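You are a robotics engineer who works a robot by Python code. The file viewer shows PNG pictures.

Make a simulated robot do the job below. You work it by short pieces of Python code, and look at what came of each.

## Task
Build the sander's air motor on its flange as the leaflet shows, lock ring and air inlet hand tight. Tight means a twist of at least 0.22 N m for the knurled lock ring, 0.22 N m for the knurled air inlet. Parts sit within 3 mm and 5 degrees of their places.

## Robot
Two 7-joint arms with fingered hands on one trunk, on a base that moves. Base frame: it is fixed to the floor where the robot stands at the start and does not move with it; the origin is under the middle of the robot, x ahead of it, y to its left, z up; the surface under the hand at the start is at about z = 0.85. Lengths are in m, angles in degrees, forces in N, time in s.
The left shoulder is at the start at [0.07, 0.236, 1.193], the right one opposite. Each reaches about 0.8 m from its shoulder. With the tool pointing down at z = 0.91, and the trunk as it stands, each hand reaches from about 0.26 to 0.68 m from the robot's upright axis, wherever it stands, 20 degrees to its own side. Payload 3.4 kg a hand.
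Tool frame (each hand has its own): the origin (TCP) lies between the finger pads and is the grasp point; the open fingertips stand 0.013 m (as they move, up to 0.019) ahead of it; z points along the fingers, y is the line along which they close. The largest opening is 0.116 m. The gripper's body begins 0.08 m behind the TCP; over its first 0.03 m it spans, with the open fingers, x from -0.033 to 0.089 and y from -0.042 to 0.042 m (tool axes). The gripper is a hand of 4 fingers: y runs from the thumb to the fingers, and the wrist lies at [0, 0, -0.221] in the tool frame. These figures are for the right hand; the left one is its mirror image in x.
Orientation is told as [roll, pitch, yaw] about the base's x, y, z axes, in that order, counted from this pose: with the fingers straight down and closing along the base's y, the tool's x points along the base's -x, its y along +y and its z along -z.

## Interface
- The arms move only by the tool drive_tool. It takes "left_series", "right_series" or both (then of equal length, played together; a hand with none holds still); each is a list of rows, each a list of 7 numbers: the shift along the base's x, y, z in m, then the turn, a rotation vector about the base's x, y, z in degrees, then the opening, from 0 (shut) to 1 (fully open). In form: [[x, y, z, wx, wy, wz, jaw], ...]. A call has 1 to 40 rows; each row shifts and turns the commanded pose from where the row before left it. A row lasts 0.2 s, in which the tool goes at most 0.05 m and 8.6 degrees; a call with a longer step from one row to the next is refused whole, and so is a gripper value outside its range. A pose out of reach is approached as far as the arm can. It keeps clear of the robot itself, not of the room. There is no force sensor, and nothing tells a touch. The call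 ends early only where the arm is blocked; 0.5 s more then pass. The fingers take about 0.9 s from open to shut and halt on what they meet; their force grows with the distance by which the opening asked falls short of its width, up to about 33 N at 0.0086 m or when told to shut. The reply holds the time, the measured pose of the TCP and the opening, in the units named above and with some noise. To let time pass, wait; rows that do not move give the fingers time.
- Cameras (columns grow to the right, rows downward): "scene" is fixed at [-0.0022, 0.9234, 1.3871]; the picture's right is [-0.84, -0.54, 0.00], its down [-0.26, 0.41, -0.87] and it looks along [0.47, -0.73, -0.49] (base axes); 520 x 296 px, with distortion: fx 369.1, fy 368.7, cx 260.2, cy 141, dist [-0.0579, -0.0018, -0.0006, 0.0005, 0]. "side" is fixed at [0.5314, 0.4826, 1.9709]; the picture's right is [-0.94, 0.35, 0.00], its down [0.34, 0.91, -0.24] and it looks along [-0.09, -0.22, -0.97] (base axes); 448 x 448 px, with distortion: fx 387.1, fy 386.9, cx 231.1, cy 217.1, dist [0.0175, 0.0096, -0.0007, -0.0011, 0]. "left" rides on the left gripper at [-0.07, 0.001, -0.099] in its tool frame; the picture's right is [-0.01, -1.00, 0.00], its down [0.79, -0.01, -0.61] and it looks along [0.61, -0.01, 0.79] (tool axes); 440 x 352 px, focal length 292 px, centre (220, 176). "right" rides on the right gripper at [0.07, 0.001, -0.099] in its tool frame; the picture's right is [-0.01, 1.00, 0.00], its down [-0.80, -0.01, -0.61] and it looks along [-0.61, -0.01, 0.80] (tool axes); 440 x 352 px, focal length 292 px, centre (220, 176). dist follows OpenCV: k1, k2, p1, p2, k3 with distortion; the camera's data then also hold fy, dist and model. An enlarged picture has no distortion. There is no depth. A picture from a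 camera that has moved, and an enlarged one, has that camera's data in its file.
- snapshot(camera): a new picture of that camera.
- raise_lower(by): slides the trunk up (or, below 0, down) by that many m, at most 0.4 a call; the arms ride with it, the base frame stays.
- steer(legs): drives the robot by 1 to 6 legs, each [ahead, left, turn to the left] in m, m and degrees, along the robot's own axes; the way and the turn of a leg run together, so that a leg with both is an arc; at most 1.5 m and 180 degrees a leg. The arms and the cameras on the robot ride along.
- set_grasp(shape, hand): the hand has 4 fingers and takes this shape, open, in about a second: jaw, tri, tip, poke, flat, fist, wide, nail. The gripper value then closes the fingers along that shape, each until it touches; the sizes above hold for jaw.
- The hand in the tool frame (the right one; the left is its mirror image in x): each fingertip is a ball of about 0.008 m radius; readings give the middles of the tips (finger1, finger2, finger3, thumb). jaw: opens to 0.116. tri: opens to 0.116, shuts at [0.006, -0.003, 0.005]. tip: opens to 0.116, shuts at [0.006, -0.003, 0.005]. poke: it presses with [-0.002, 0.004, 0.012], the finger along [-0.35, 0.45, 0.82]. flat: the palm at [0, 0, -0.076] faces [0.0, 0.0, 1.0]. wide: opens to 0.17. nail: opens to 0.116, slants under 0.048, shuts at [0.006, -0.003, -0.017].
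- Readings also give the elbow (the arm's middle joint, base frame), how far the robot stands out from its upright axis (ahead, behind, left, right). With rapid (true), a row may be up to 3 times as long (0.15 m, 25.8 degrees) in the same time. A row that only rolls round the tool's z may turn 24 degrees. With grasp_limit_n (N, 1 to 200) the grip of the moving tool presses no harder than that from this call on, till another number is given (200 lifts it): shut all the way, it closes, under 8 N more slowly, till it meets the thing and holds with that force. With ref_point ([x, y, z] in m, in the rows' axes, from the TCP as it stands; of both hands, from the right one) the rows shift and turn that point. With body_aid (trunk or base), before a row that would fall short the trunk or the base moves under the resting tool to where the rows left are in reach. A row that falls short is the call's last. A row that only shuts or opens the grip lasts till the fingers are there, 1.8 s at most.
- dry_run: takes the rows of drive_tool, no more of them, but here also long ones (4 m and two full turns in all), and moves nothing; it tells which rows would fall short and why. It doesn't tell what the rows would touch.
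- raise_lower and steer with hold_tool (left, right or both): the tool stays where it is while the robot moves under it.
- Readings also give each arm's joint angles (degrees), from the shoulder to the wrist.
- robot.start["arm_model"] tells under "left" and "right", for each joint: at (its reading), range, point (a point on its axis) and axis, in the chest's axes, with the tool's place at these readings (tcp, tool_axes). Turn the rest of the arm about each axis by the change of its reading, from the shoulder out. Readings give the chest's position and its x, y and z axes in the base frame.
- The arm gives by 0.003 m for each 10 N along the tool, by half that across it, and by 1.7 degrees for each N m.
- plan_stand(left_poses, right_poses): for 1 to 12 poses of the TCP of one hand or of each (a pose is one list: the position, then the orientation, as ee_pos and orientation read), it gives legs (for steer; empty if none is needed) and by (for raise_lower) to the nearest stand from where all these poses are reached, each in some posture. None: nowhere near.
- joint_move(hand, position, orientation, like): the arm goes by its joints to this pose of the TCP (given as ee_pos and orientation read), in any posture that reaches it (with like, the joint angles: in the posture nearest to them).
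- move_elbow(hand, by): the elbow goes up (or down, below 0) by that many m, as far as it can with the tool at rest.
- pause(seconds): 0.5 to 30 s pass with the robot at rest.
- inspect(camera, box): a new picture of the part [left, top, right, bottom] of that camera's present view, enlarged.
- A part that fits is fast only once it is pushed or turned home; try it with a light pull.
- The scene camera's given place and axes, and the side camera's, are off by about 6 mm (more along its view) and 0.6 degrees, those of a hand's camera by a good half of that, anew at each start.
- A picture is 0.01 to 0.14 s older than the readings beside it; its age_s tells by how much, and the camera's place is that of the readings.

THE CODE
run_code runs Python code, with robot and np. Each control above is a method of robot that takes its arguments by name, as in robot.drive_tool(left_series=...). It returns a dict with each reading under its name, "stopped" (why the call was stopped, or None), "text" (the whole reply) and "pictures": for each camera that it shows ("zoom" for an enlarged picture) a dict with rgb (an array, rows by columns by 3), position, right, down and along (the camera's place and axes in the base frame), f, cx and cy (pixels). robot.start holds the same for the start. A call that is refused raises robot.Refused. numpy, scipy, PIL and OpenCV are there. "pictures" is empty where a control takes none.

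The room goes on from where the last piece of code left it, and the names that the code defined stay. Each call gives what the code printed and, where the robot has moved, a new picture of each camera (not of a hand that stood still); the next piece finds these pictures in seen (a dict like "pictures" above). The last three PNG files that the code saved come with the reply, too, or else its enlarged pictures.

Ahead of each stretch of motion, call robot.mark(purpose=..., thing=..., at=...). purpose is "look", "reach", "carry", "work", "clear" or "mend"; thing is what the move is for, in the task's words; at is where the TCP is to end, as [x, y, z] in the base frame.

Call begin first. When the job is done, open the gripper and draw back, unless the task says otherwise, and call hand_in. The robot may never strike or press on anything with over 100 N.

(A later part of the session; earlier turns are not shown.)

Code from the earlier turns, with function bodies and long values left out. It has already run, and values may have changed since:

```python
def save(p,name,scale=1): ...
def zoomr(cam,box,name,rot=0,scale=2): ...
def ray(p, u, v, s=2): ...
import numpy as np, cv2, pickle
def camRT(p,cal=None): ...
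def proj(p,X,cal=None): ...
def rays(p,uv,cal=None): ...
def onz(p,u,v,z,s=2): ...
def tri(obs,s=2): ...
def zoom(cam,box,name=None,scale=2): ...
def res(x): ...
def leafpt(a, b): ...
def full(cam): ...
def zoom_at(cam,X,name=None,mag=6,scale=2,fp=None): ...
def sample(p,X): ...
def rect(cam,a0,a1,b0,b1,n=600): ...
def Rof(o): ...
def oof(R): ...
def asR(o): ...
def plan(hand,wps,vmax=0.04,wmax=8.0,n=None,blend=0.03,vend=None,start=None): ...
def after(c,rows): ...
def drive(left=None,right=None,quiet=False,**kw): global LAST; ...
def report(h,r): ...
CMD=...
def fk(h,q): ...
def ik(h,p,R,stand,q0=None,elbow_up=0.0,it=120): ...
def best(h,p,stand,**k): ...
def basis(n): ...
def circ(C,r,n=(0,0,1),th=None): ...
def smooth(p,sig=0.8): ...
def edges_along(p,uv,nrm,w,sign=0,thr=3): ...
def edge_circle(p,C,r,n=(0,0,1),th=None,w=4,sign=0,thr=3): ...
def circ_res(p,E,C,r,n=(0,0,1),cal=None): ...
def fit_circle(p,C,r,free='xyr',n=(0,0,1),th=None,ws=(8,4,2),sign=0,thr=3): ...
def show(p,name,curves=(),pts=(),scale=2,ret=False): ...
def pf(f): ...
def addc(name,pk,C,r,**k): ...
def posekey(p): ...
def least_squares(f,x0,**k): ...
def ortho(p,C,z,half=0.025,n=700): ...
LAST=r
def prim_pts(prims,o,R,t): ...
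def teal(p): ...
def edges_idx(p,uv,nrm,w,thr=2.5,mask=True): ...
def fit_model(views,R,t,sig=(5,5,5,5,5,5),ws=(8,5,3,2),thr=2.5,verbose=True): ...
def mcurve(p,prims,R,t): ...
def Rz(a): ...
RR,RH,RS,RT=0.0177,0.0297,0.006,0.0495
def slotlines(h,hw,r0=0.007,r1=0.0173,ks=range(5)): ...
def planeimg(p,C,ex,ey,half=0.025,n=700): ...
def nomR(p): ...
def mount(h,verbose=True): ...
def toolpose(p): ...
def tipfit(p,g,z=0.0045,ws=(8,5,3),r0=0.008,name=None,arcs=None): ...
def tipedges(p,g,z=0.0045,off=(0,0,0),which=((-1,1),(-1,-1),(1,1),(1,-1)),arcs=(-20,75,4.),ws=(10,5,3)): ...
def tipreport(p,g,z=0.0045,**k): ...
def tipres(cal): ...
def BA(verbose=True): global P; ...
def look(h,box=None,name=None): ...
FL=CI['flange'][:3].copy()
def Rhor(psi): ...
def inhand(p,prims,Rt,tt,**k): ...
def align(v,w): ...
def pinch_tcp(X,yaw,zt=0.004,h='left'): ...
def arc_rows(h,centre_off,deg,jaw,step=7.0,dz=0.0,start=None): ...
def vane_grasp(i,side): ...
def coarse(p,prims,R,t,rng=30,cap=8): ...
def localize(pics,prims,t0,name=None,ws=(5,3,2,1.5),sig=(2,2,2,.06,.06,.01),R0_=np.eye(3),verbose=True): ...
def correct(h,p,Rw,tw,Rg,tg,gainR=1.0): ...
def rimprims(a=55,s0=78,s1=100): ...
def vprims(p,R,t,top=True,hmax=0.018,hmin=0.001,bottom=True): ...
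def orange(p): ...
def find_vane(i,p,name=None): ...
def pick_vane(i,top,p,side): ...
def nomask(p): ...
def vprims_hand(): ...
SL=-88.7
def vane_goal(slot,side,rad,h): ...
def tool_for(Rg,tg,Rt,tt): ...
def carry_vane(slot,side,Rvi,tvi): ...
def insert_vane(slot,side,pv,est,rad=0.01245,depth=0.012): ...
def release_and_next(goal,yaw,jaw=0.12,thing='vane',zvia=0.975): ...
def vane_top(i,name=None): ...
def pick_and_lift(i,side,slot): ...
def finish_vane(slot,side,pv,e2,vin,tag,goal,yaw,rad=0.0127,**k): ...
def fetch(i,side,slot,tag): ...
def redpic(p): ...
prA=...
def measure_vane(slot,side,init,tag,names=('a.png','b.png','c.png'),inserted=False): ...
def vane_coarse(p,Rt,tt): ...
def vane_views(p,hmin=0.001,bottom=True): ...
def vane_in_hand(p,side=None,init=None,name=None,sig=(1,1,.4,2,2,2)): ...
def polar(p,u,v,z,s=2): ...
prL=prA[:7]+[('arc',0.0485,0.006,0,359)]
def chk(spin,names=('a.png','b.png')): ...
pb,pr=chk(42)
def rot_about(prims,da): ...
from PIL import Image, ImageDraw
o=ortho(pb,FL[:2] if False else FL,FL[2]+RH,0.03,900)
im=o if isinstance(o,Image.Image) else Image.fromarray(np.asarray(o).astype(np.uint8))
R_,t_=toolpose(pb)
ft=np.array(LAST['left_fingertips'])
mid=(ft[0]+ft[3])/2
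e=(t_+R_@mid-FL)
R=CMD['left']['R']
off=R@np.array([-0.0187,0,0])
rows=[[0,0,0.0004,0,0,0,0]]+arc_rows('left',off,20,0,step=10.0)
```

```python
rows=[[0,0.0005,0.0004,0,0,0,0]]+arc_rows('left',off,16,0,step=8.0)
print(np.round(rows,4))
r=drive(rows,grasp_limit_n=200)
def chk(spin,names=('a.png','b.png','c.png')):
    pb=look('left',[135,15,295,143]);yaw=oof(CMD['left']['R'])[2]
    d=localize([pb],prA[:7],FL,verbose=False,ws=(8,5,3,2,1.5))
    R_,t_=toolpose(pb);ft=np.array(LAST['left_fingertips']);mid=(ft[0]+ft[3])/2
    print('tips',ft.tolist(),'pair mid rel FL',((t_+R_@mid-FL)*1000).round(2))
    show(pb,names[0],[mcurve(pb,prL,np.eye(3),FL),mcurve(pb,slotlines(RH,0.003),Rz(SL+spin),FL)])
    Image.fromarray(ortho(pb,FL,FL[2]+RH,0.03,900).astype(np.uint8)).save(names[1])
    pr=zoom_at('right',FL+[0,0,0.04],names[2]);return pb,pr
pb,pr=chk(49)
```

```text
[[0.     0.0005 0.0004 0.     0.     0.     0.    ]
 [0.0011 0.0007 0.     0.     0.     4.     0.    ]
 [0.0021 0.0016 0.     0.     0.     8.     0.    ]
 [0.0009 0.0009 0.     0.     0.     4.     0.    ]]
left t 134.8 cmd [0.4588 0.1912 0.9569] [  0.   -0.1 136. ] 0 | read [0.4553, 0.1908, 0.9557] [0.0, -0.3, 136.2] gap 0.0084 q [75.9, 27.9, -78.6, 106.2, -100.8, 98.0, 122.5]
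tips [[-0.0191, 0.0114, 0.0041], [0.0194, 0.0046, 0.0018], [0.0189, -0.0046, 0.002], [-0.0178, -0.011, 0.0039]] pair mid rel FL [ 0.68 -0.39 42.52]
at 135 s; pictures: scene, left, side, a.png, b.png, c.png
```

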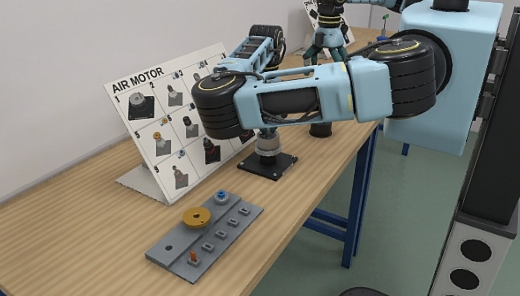

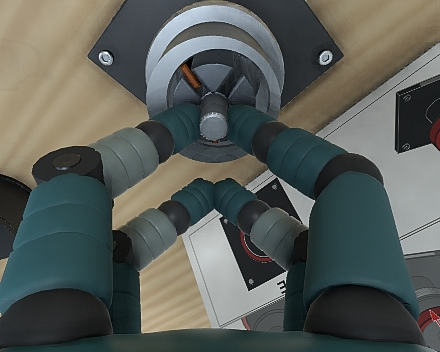

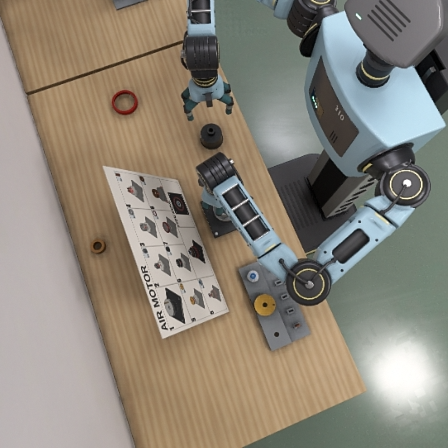

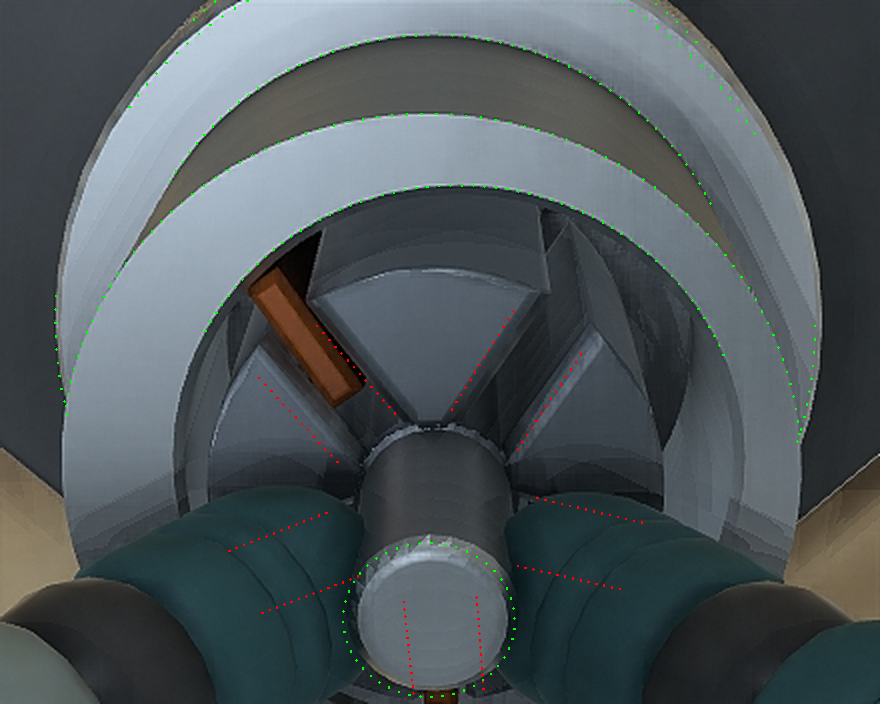

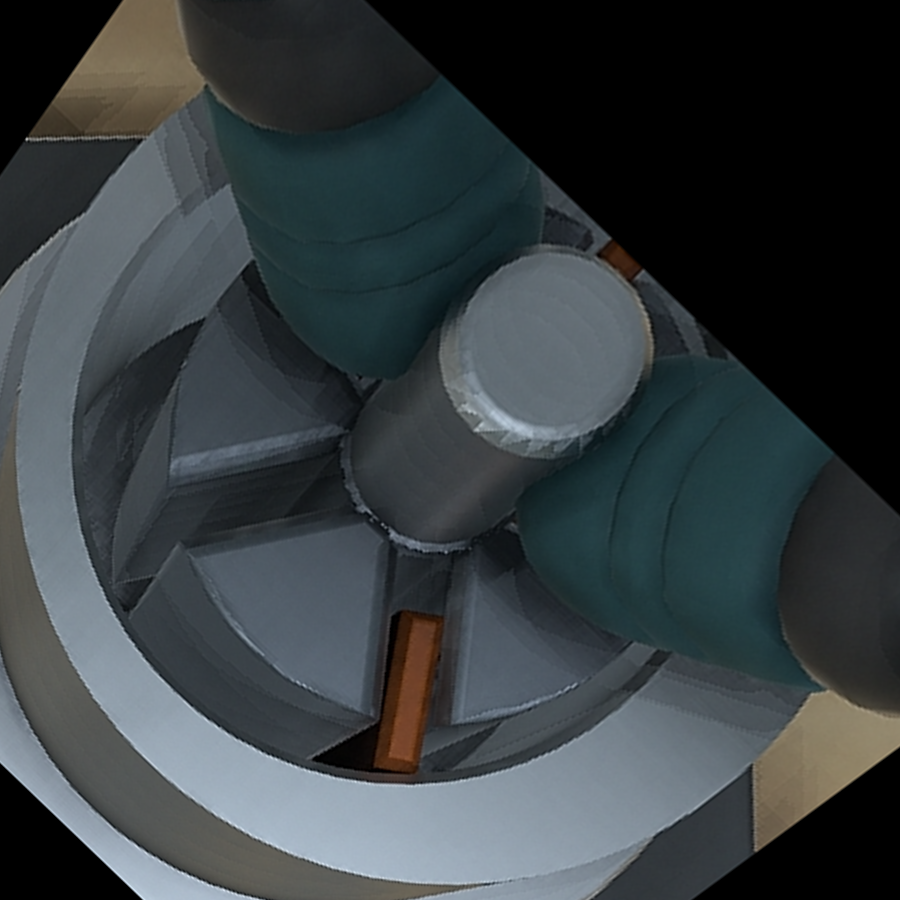

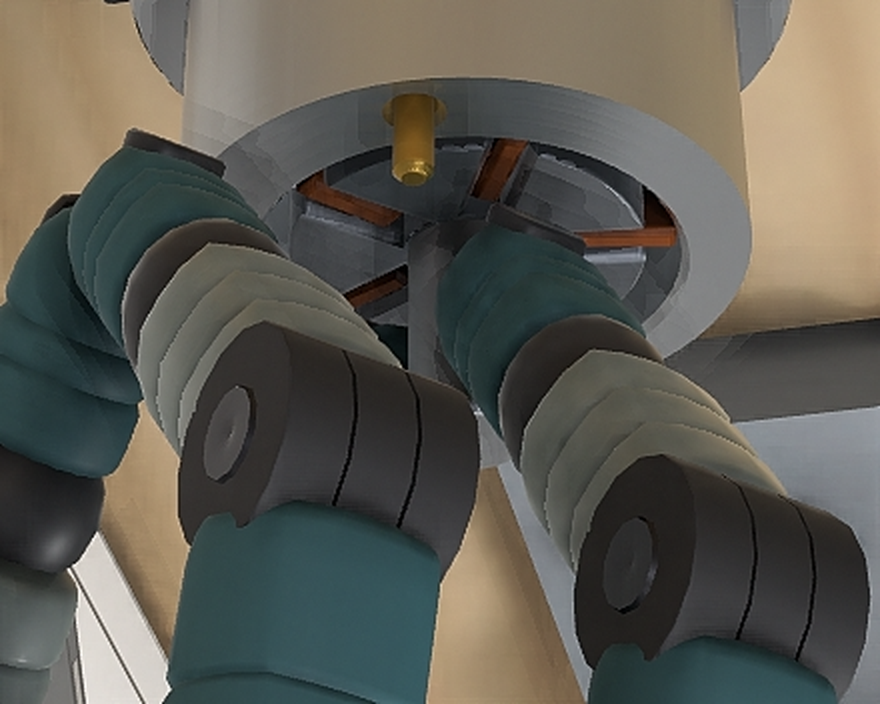

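```python
R=CMD['left']['R'];off=R@np.array([-0.0187,0,0])
rows=arc_rows('left',off,42,0,step=7.5)
rows[0][0]-=0.0004;rows[0][1]+=0.0002
c=after(CMD['left'],rows)
robot.mark(purpose='mend',thing='rotor and vane',at=list(map(float,c['p'])))
t=robot.dry_run(left_series=rows)['text'].split('\n')[0];print(t)
if t.startswith('every'):
    r=drive(rows)
    pb,pr=chk(89)
```

```text
every row is in reach
left t 136.9 cmd [0.4636 0.2038 0.9569] [  0.   -0.1 178. ] 0 | read [0.4587, 0.2033, 0.9558] [-0.1, -0.2, 177.9] gap 0.0093 q [73.6, 29.7, -75.9, 106.8, -102.1, 99.6, 162.1]
tips [[-0.0192, 0.0094, 0.0032], [0.0197, 0.0051, 0.0016], [0.0192, -0.0053, 0.0012], [-0.0192, -0.0097, 0.0026]] pair mid rel FL [-1.17  0.46 43.85]
at 137 s; pictures: scene, left, side, a.png, b.png, c.png
```

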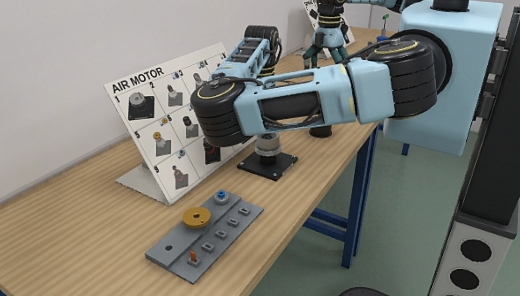

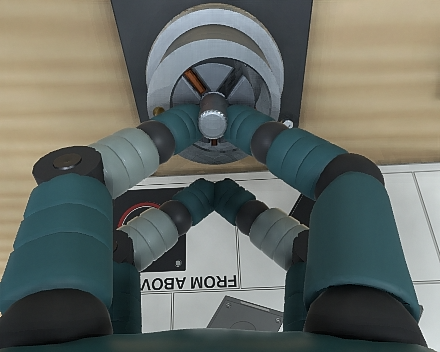

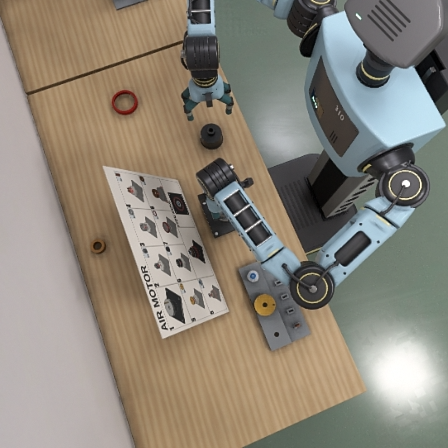

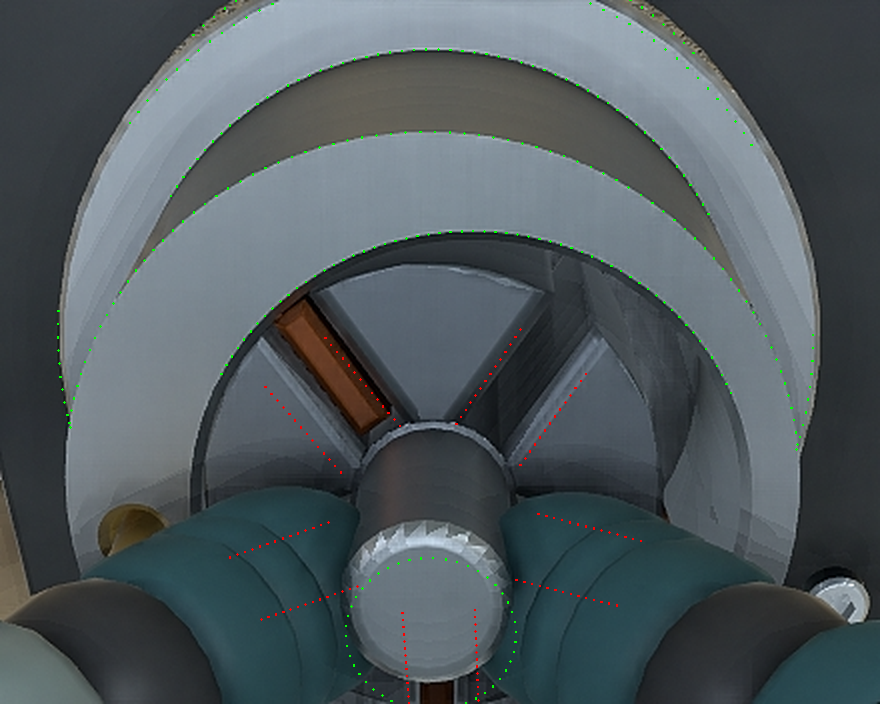

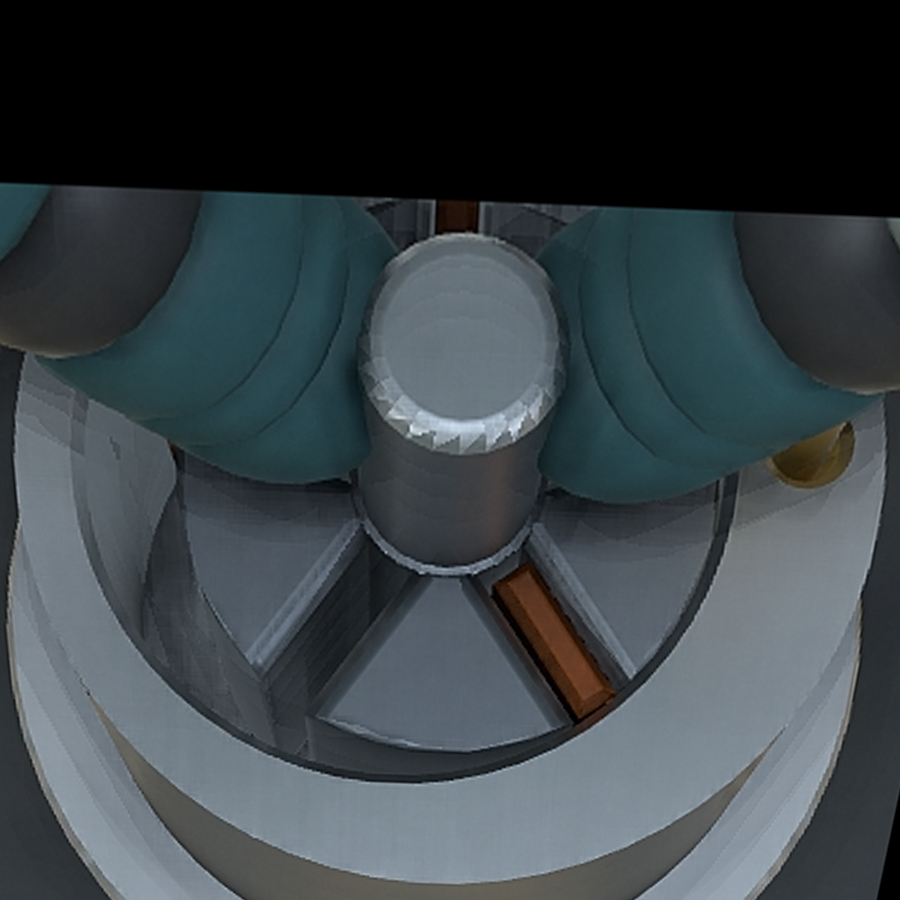

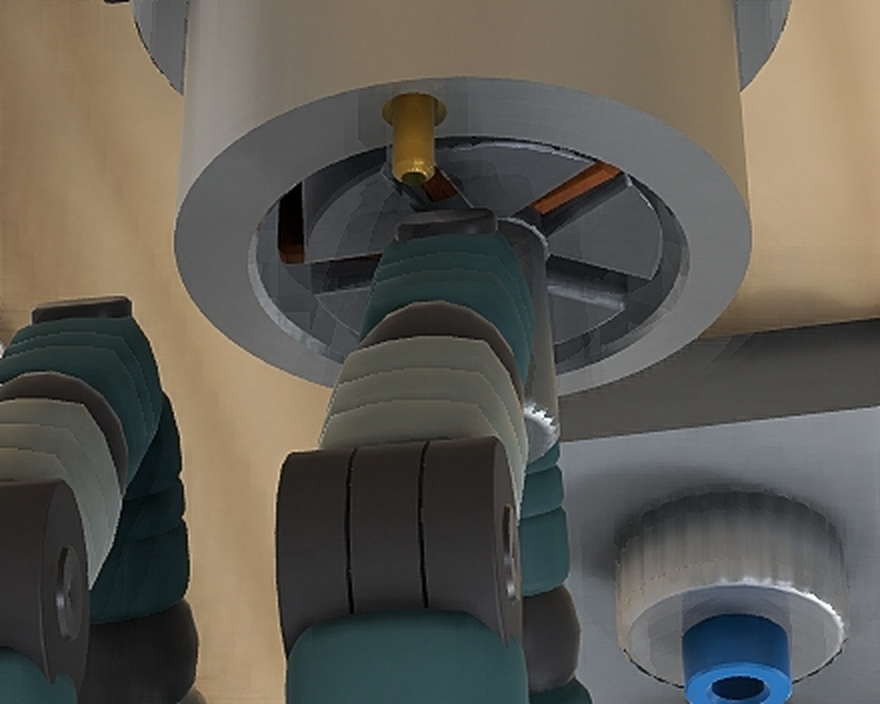

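```python
r=drive([[0.0008,0,0,0,0,0,0.19]])
pb,pr=chk(89)
```

```text
left t 138.3 cmd [0.4644 0.2038 0.9569] [  0.   -0.1 178. ] 0.19 | read [0.4595, 0.204, 0.9558] [-0.1, -0.2, 177.6] gap 0.0219 q [73.6, 29.5, -75.9, 106.5, -102.1, 99.6, 161.9]
tips [[-0.0197, 0.0173, 0.0038], [0.0191, 0.0178, 0.0032], [0.019, -0.0182, 0.004], [-0.0179, -0.0185, 0.0037]] pair mid rel FL [-0.12  1.07 43.09]
at 138 s; pictures: scene, left, side, a.png, b.png, c.png
```

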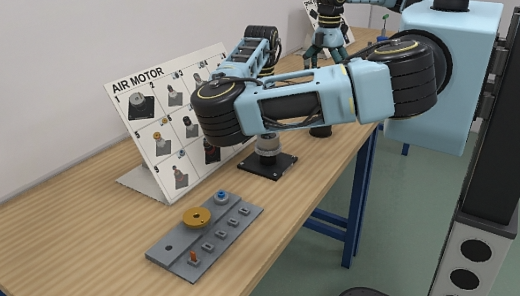

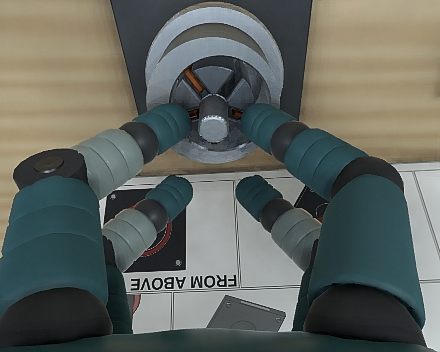

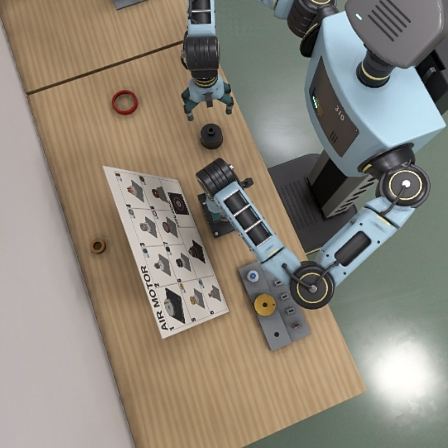

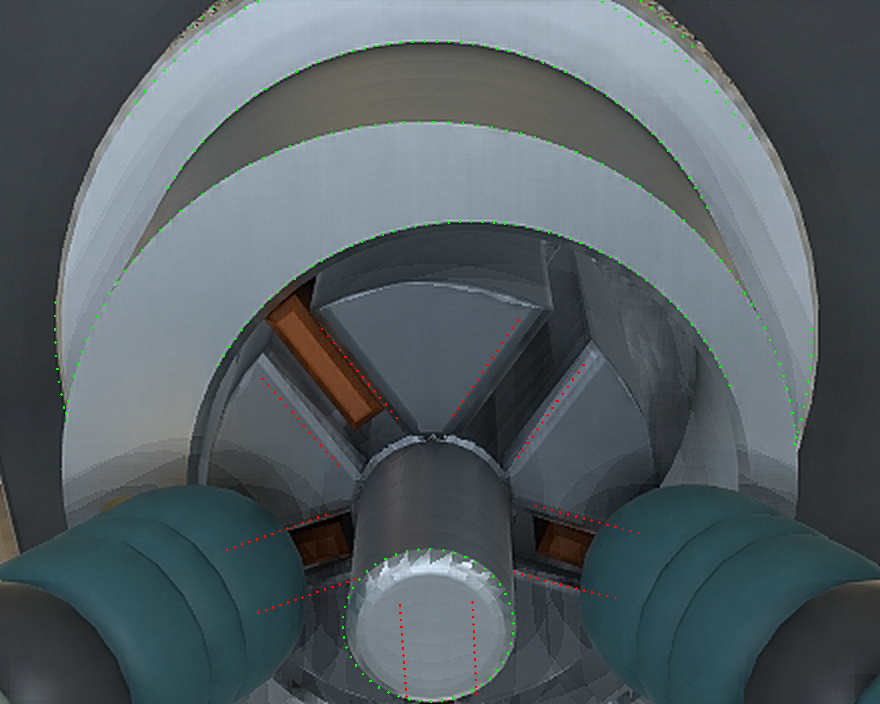

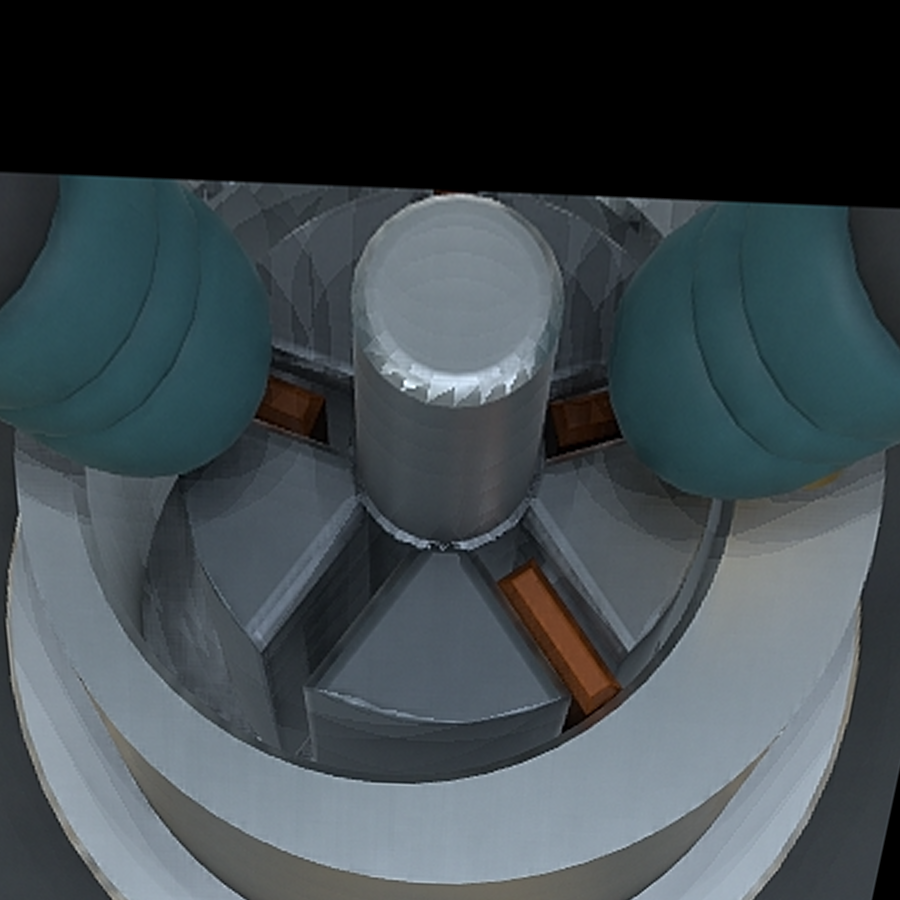

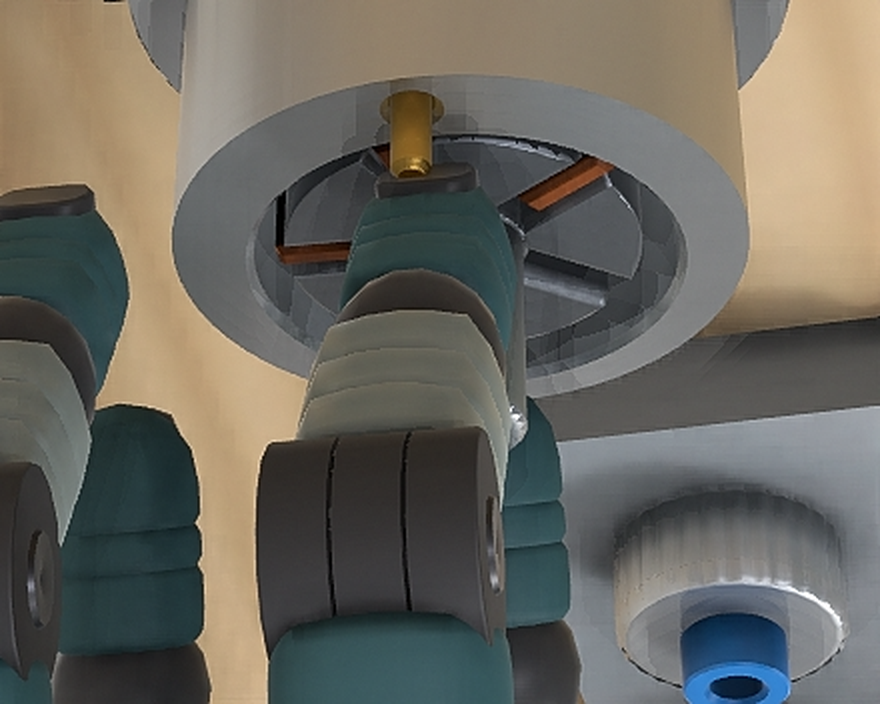

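```python
def rotor_spin(pb,spin,ks=range(5),name=None):
    """fit the slots' upper edges"""
    best=None
    import cv2
    R,t=fit_model([(pb,slotlines(RH-0.0002,0.0028,0.008,0.016,ks))],Rz(SL+spin),FL,sig=(.2,.2,.05,.05,.05,5),ws=(8,5,3,2),verbose=False)
    s=np.degrees(np.arctan2(R[1,0],R[0,0]))-SL
    if name: show(pb,name,[mcurve(pb,slotlines(RH-0.0002,0.0028,0.008,0.016,ks),R,t)])
    return s
print(rotor_spin(pb,88,[3,4],'a.png'),rotor_spin(pb,88,[2,3]))
R=CMD['left']['R'];off=R@np.array([-0.0187,0,0])
rows=arc_rows('left',off,-56,0.17,step=8.0)
rows[0][2]+=0.001;rows[-2][2]-=0.001;rows[2][1]-=0.0006
c=after(CMD['left'],rows)
robot.mark(purpose='mend',thing='rotor and vane',at=list(map(float,c['p'])))
r=drive(rows)
pb,pr=chk(88,('b.png','c.png',None))
```

```text
85.65467933040586 87.2936840169047
left t 140.4 cmd [0.4556 0.1879 0.9569] [  0.   -0.1 122. ] 0.17 | read [0.4514, 0.188, 0.9568] [0.1, -0.4, 122.3] gap 0.0198 q [76.1, 27.4, -79.0, 106.5, -100.6, 97.9, 109.4]
tips [[-0.0193, 0.0184, 0.0049], [0.0191, 0.0178, 0.0032], [0.0196, -0.0178, 0.0047], [-0.0178, -0.0179, 0.0048]] pair mid rel FL [ 0.43 -0.9  41.85]
at 140 s; pictures: scene, left, side, a.png, b.png, c.png
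```

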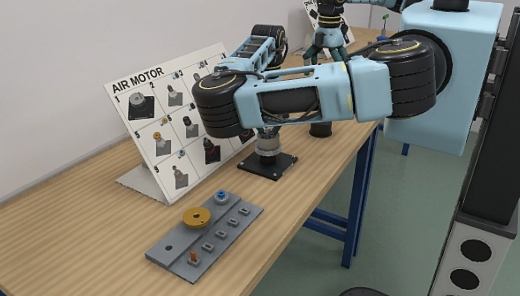

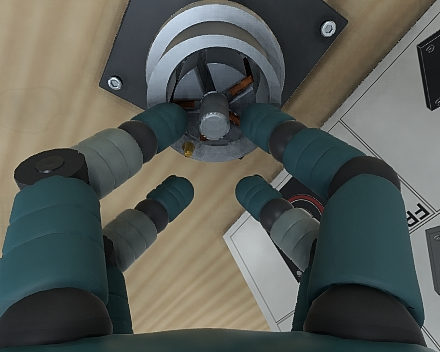

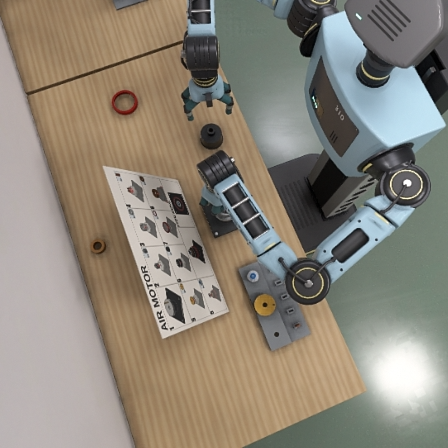

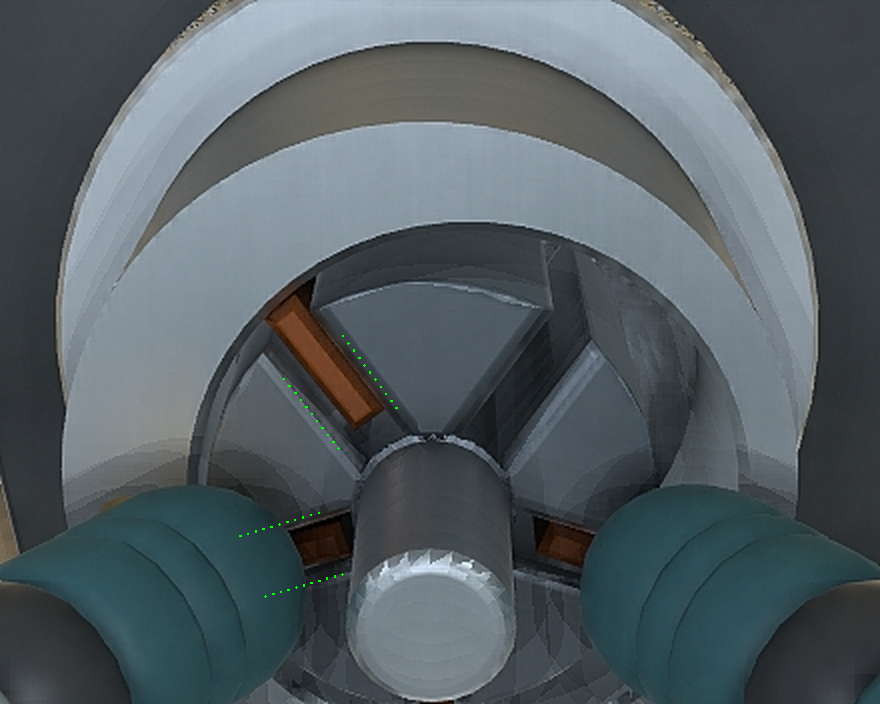

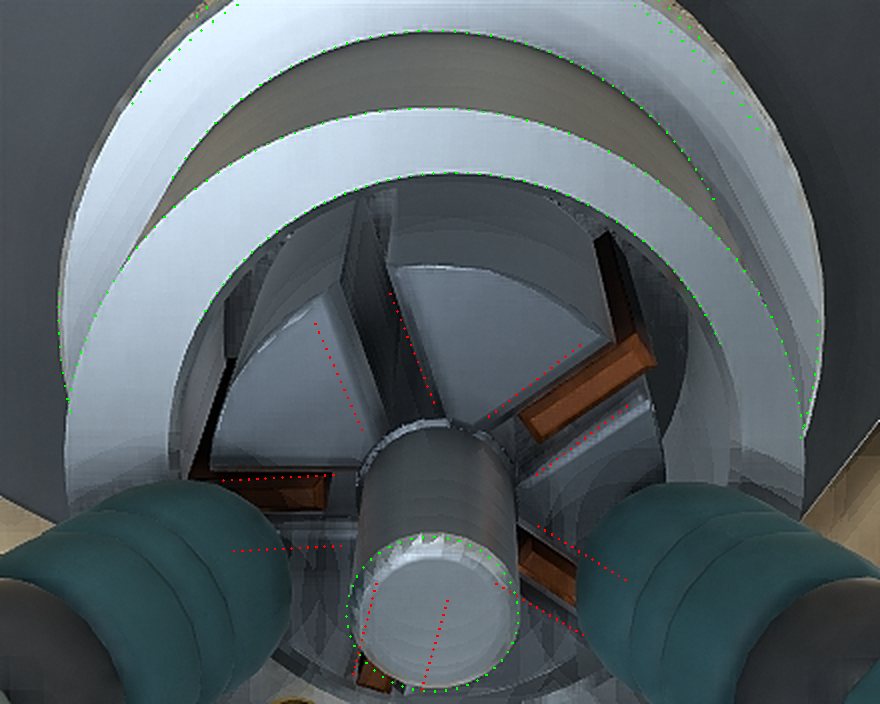

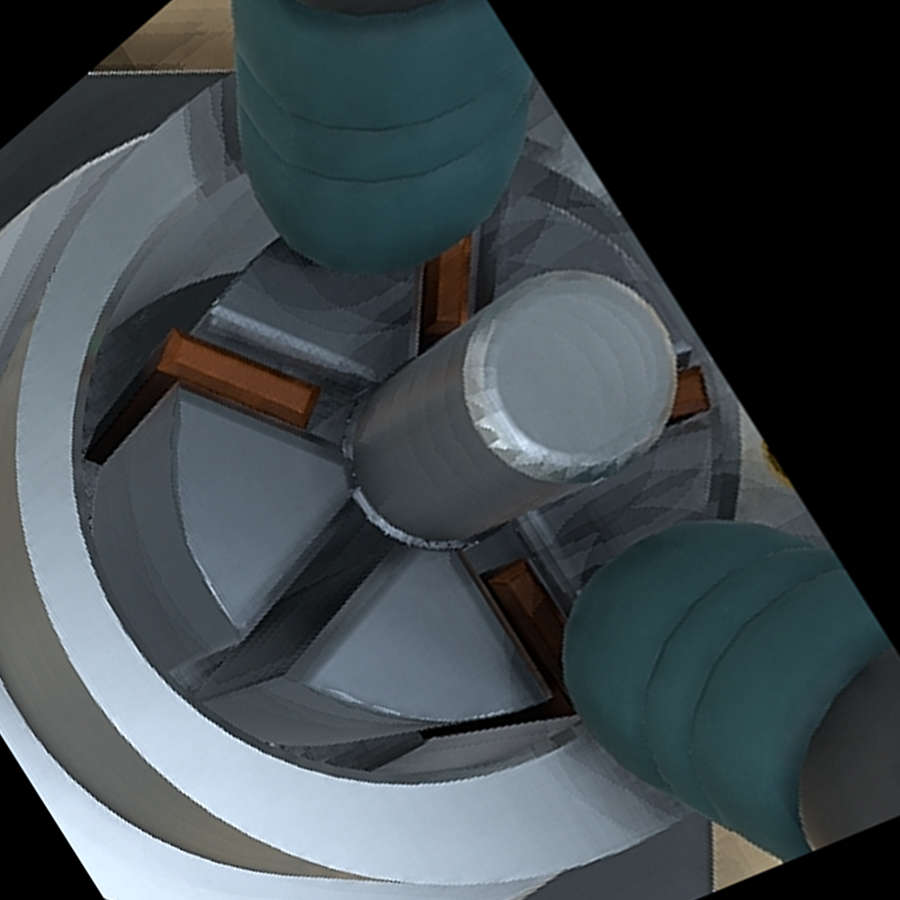

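```python
def shaft_top(pb,name=None):
    pr_=[('arc',0.0495,0.005,0,359)]
    R,t=fit_model([(pb,pr_)],np.eye(3),FL,sig=(3,3,.02,.01,.01,.01),ws=(14,8,4,2),verbose=False,thr=1.5)
    if name: show(pb,name,[mcurve(pb,pr_,R,t)])
    return ((t-FL)*1000).round(2)
print('before',shaft_top(pb))
R=CMD['left']['R'];off=R@np.array([-0.0187,0,0])
c=after(CMD['left'],arc_rows('left',off,60,0))
robot.mark(purpose='mend',thing='rotor and vane',at=list(map(float,c['p'])))
r=drive([[0,0.0006,-0.0004,0,0,0,0.1],[0,0,0,0,0,0,0]]+arc_rows('left',off,28,0,step=7.0))
pb,pr=chk(112,('a.png','b.png',None));print(shaft_top(pb,'c.png'))
```

```text
before [-0.25 -0.17  0.  ]
left t 142.8 cmd [0.4619 0.1951 0.9565] [  0.   -0.1 150. ] 0 | read [0.4584, 0.1944, 0.9564] [0.0, -0.2, 149.9] gap 0.0124 q [76.1, 28.4, -78.7, 105.9, -100.6, 97.8, 135.5]
tips [[-0.0191, 0.0106, 0.0028], [0.019, 0.0058, 0.0012], [0.0195, -0.0048, 0.0014], [-0.0176, -0.0113, 0.0032]] pair mid rel FL [ 1.69 -0.49 43.38]
[0.14 0.63 0.  ]
at 143 s; pictures: scene, left, side, a.png, b.png, c.png
```

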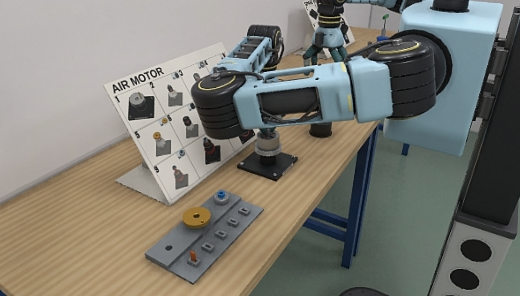

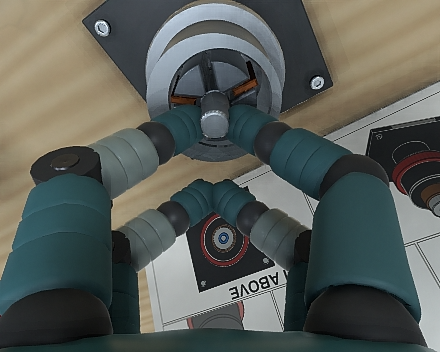

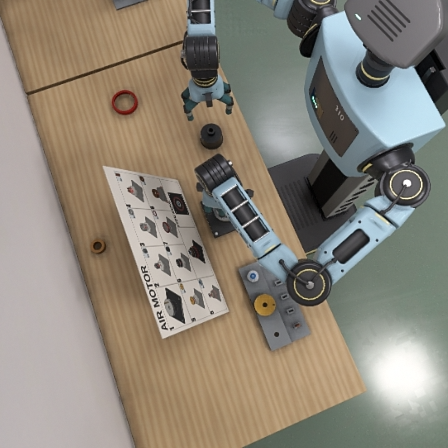

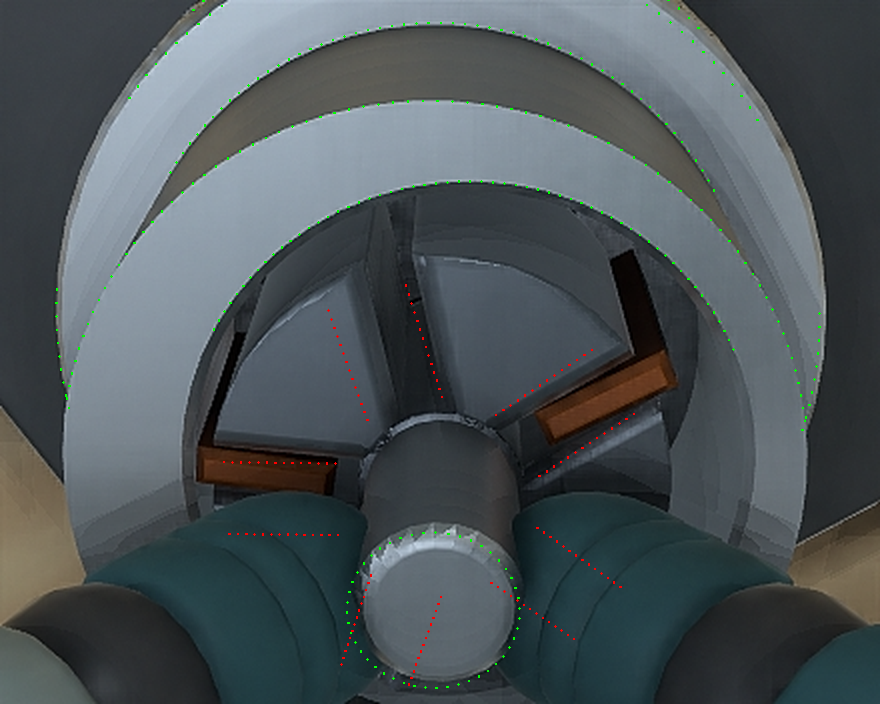

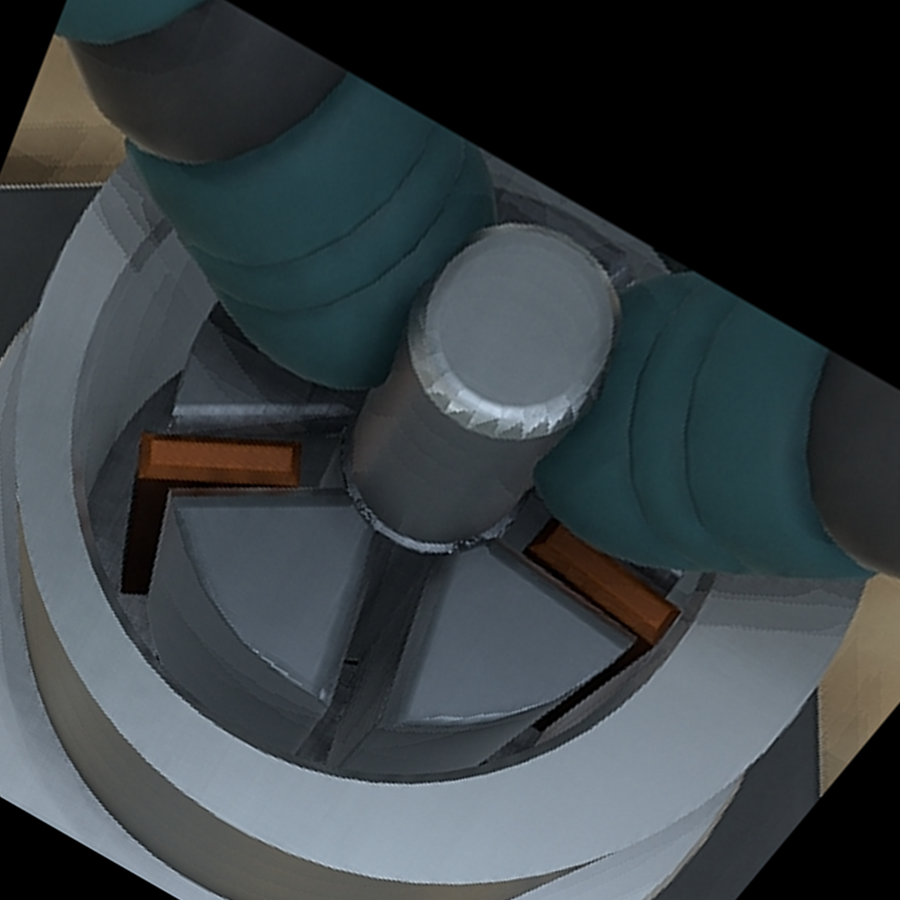

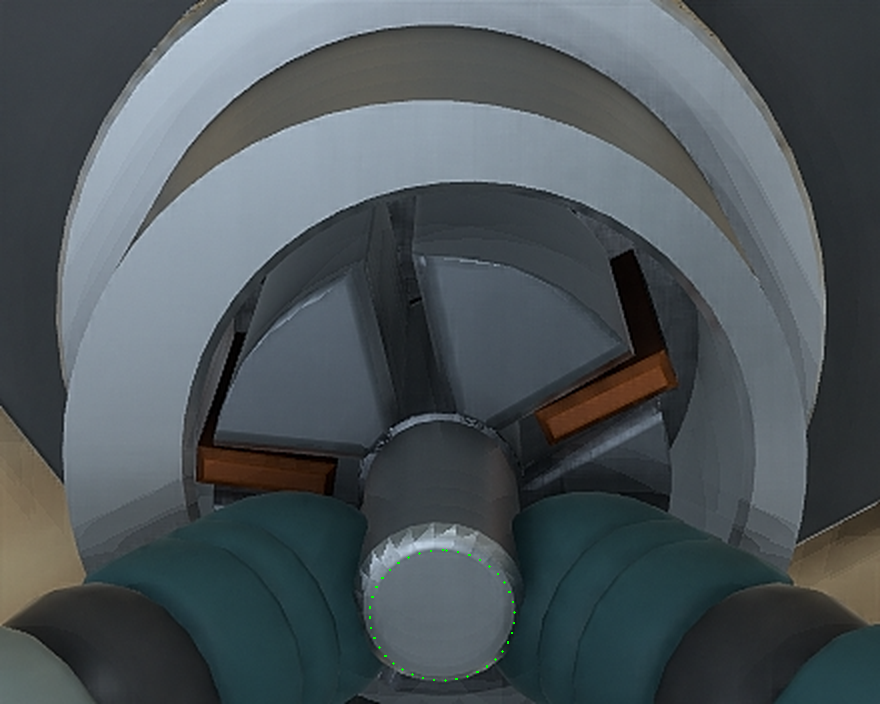

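```python
R=CMD['left']['R'];off=R@np.array([-0.0187,0,0])
rows=arc_rows('left',off,34,0,step=7.0)
for q in rows: q[1]-=0.0012/len(rows);q[0]+=0.0012/len(rows);q[2]-=0.0005/len(rows)
t=robot.dry_run(left_series=rows)['text'].split('\n')[0];print(t)
if t.startswith('every'):
    r=drive(rows)
    pb,pr=chk(140,('a.png','b.png','c.png'));print(shaft_top(pb))
```

```text
every row is in reach
left t 144.6 cmd [0.4656 0.2045 0.956 ] [   0.    -0.1 -176. ] 0 | read [0.4617, 0.2059, 0.9564] [-0.1, -0.5, -176.2] gap 0.0128 q [74.2, 29.7, -76.5, 106.1, -101.4, 99.1, 167.7]
tips [[-0.0191, 0.0106, 0.0028], [0.0196, 0.005, 0.0004], [0.0186, -0.0041, 0.0016], [-0.018, -0.0101, 0.0021]] pair mid rel FL [ 1.4  -0.94 44.01]
[-1.   -0.47 -0.  ]
at 145 s; pictures: scene, left, side, a.png, b.png, c.png
```

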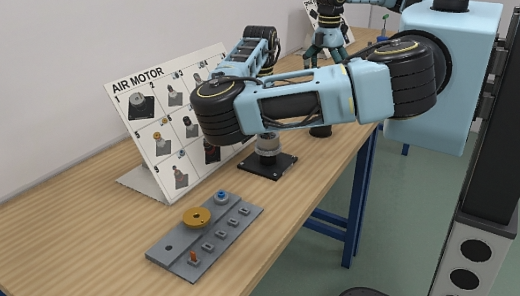

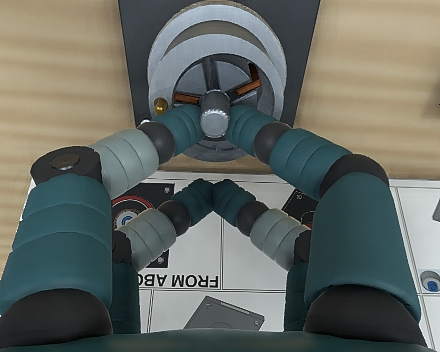

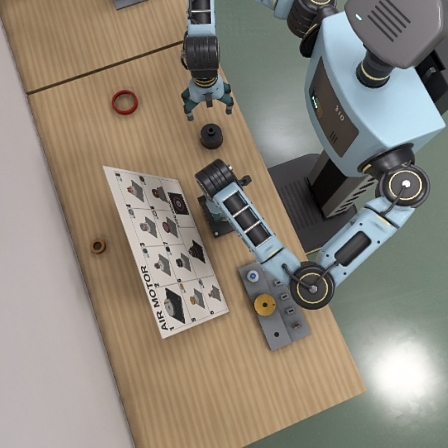

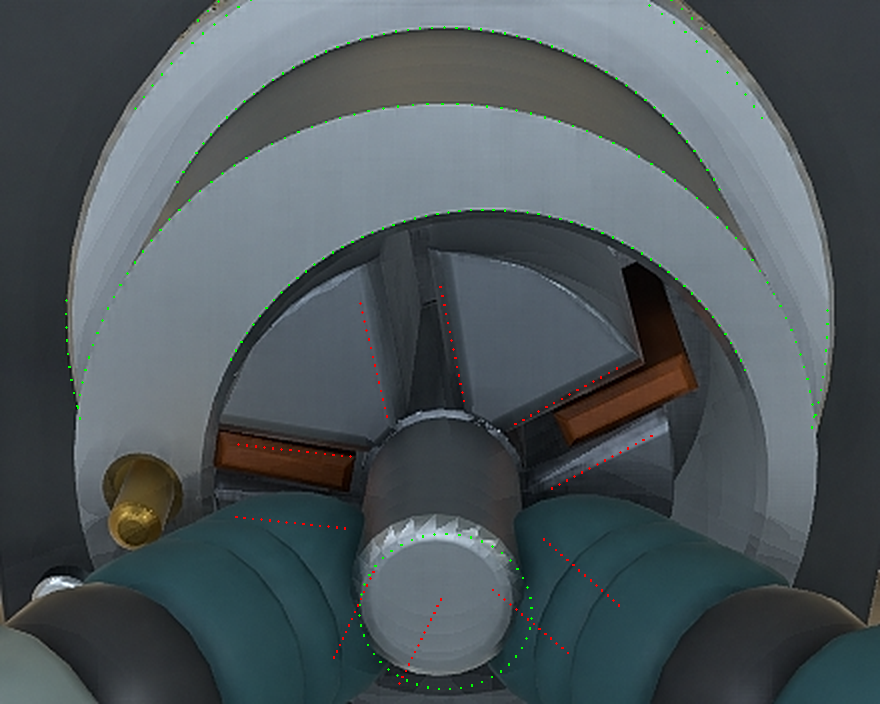

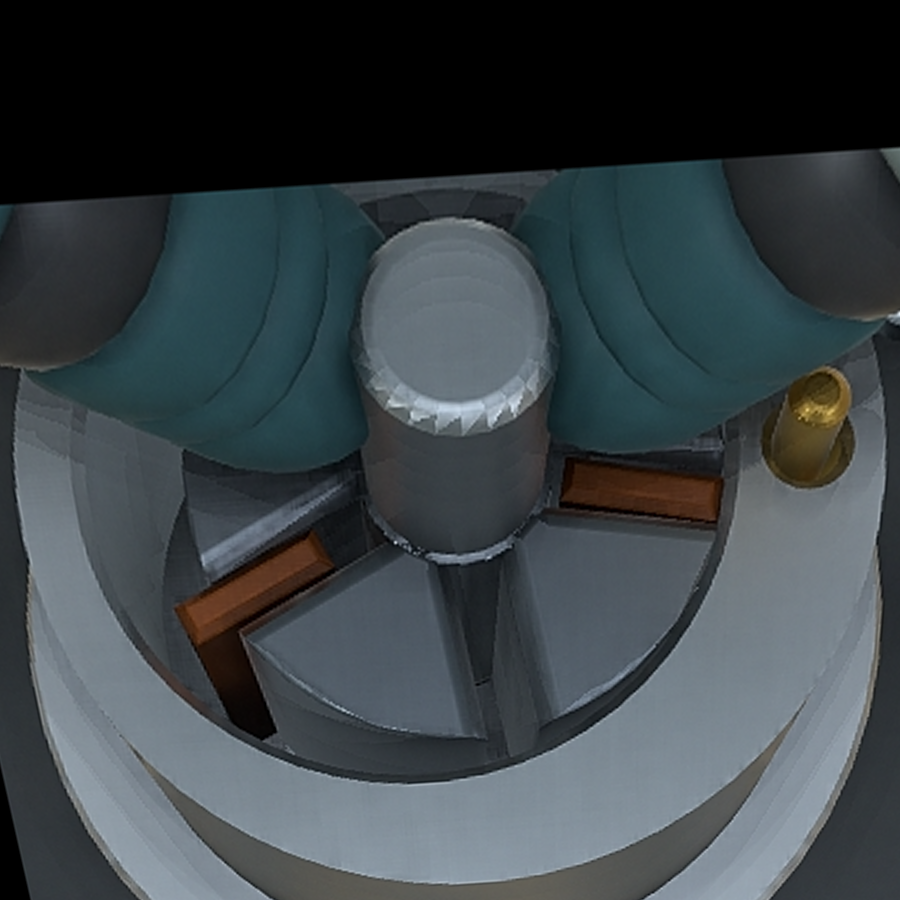

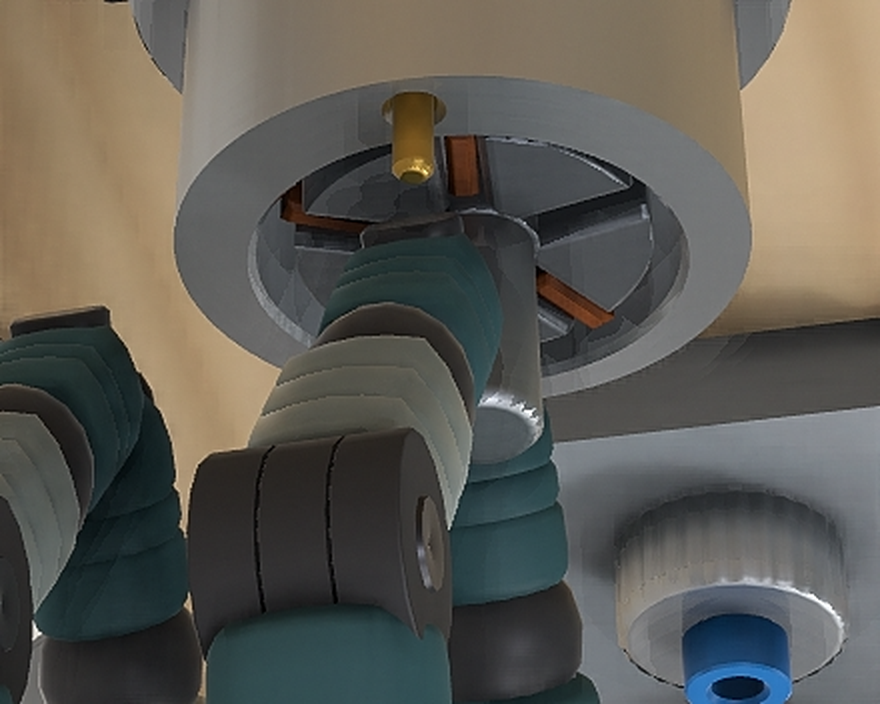

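```python
R=CMD['left']['R'];off=R@np.array([-0.0187,0,0])
rows=[[0.0006,0.0003,0,0,0,0,0],[0,0,0,0,0,0,0.1],[0,0,0.001,0,0,0,0.17]]+arc_rows('left',off,-96,0.17,step=8.2)
for q in rows[4:12]: q[0]-=0.0018/8;q[1]+=0.0012/8
rows[-2][2]-=0.0008
c=after(CMD['left'],rows)
robot.mark(purpose='mend',thing='rotor and vane',at=list(map(float,c['p'])))
r=drive(rows)
pb,pr=chk(138,('a.png','b.png','c.png'));print(shaft_top(pb))
```

```text
left t 148.3 cmd [0.4451 0.186  0.9562] [-0.  -0.1 88. ] 0.17 | read [0.4406, 0.1855, 0.9565] [0.2, -0.4, 87.9] gap 0.0197 q [78.0, 27.8, -81.3, 108.7, -99.2, 96.5, 77.4]
tips [[-0.0187, 0.0175, 0.0049], [0.0191, 0.0187, 0.0052], [0.0184, -0.0184, 0.0037], [-0.0185, -0.0192, 0.0051]] pair mid rel FL [ 3.74 -0.68 41.15]
[ 0.84  0.96 -0.  ]
at 148 s; pictures: scene, left, side, a.png, b.png, c.png
```

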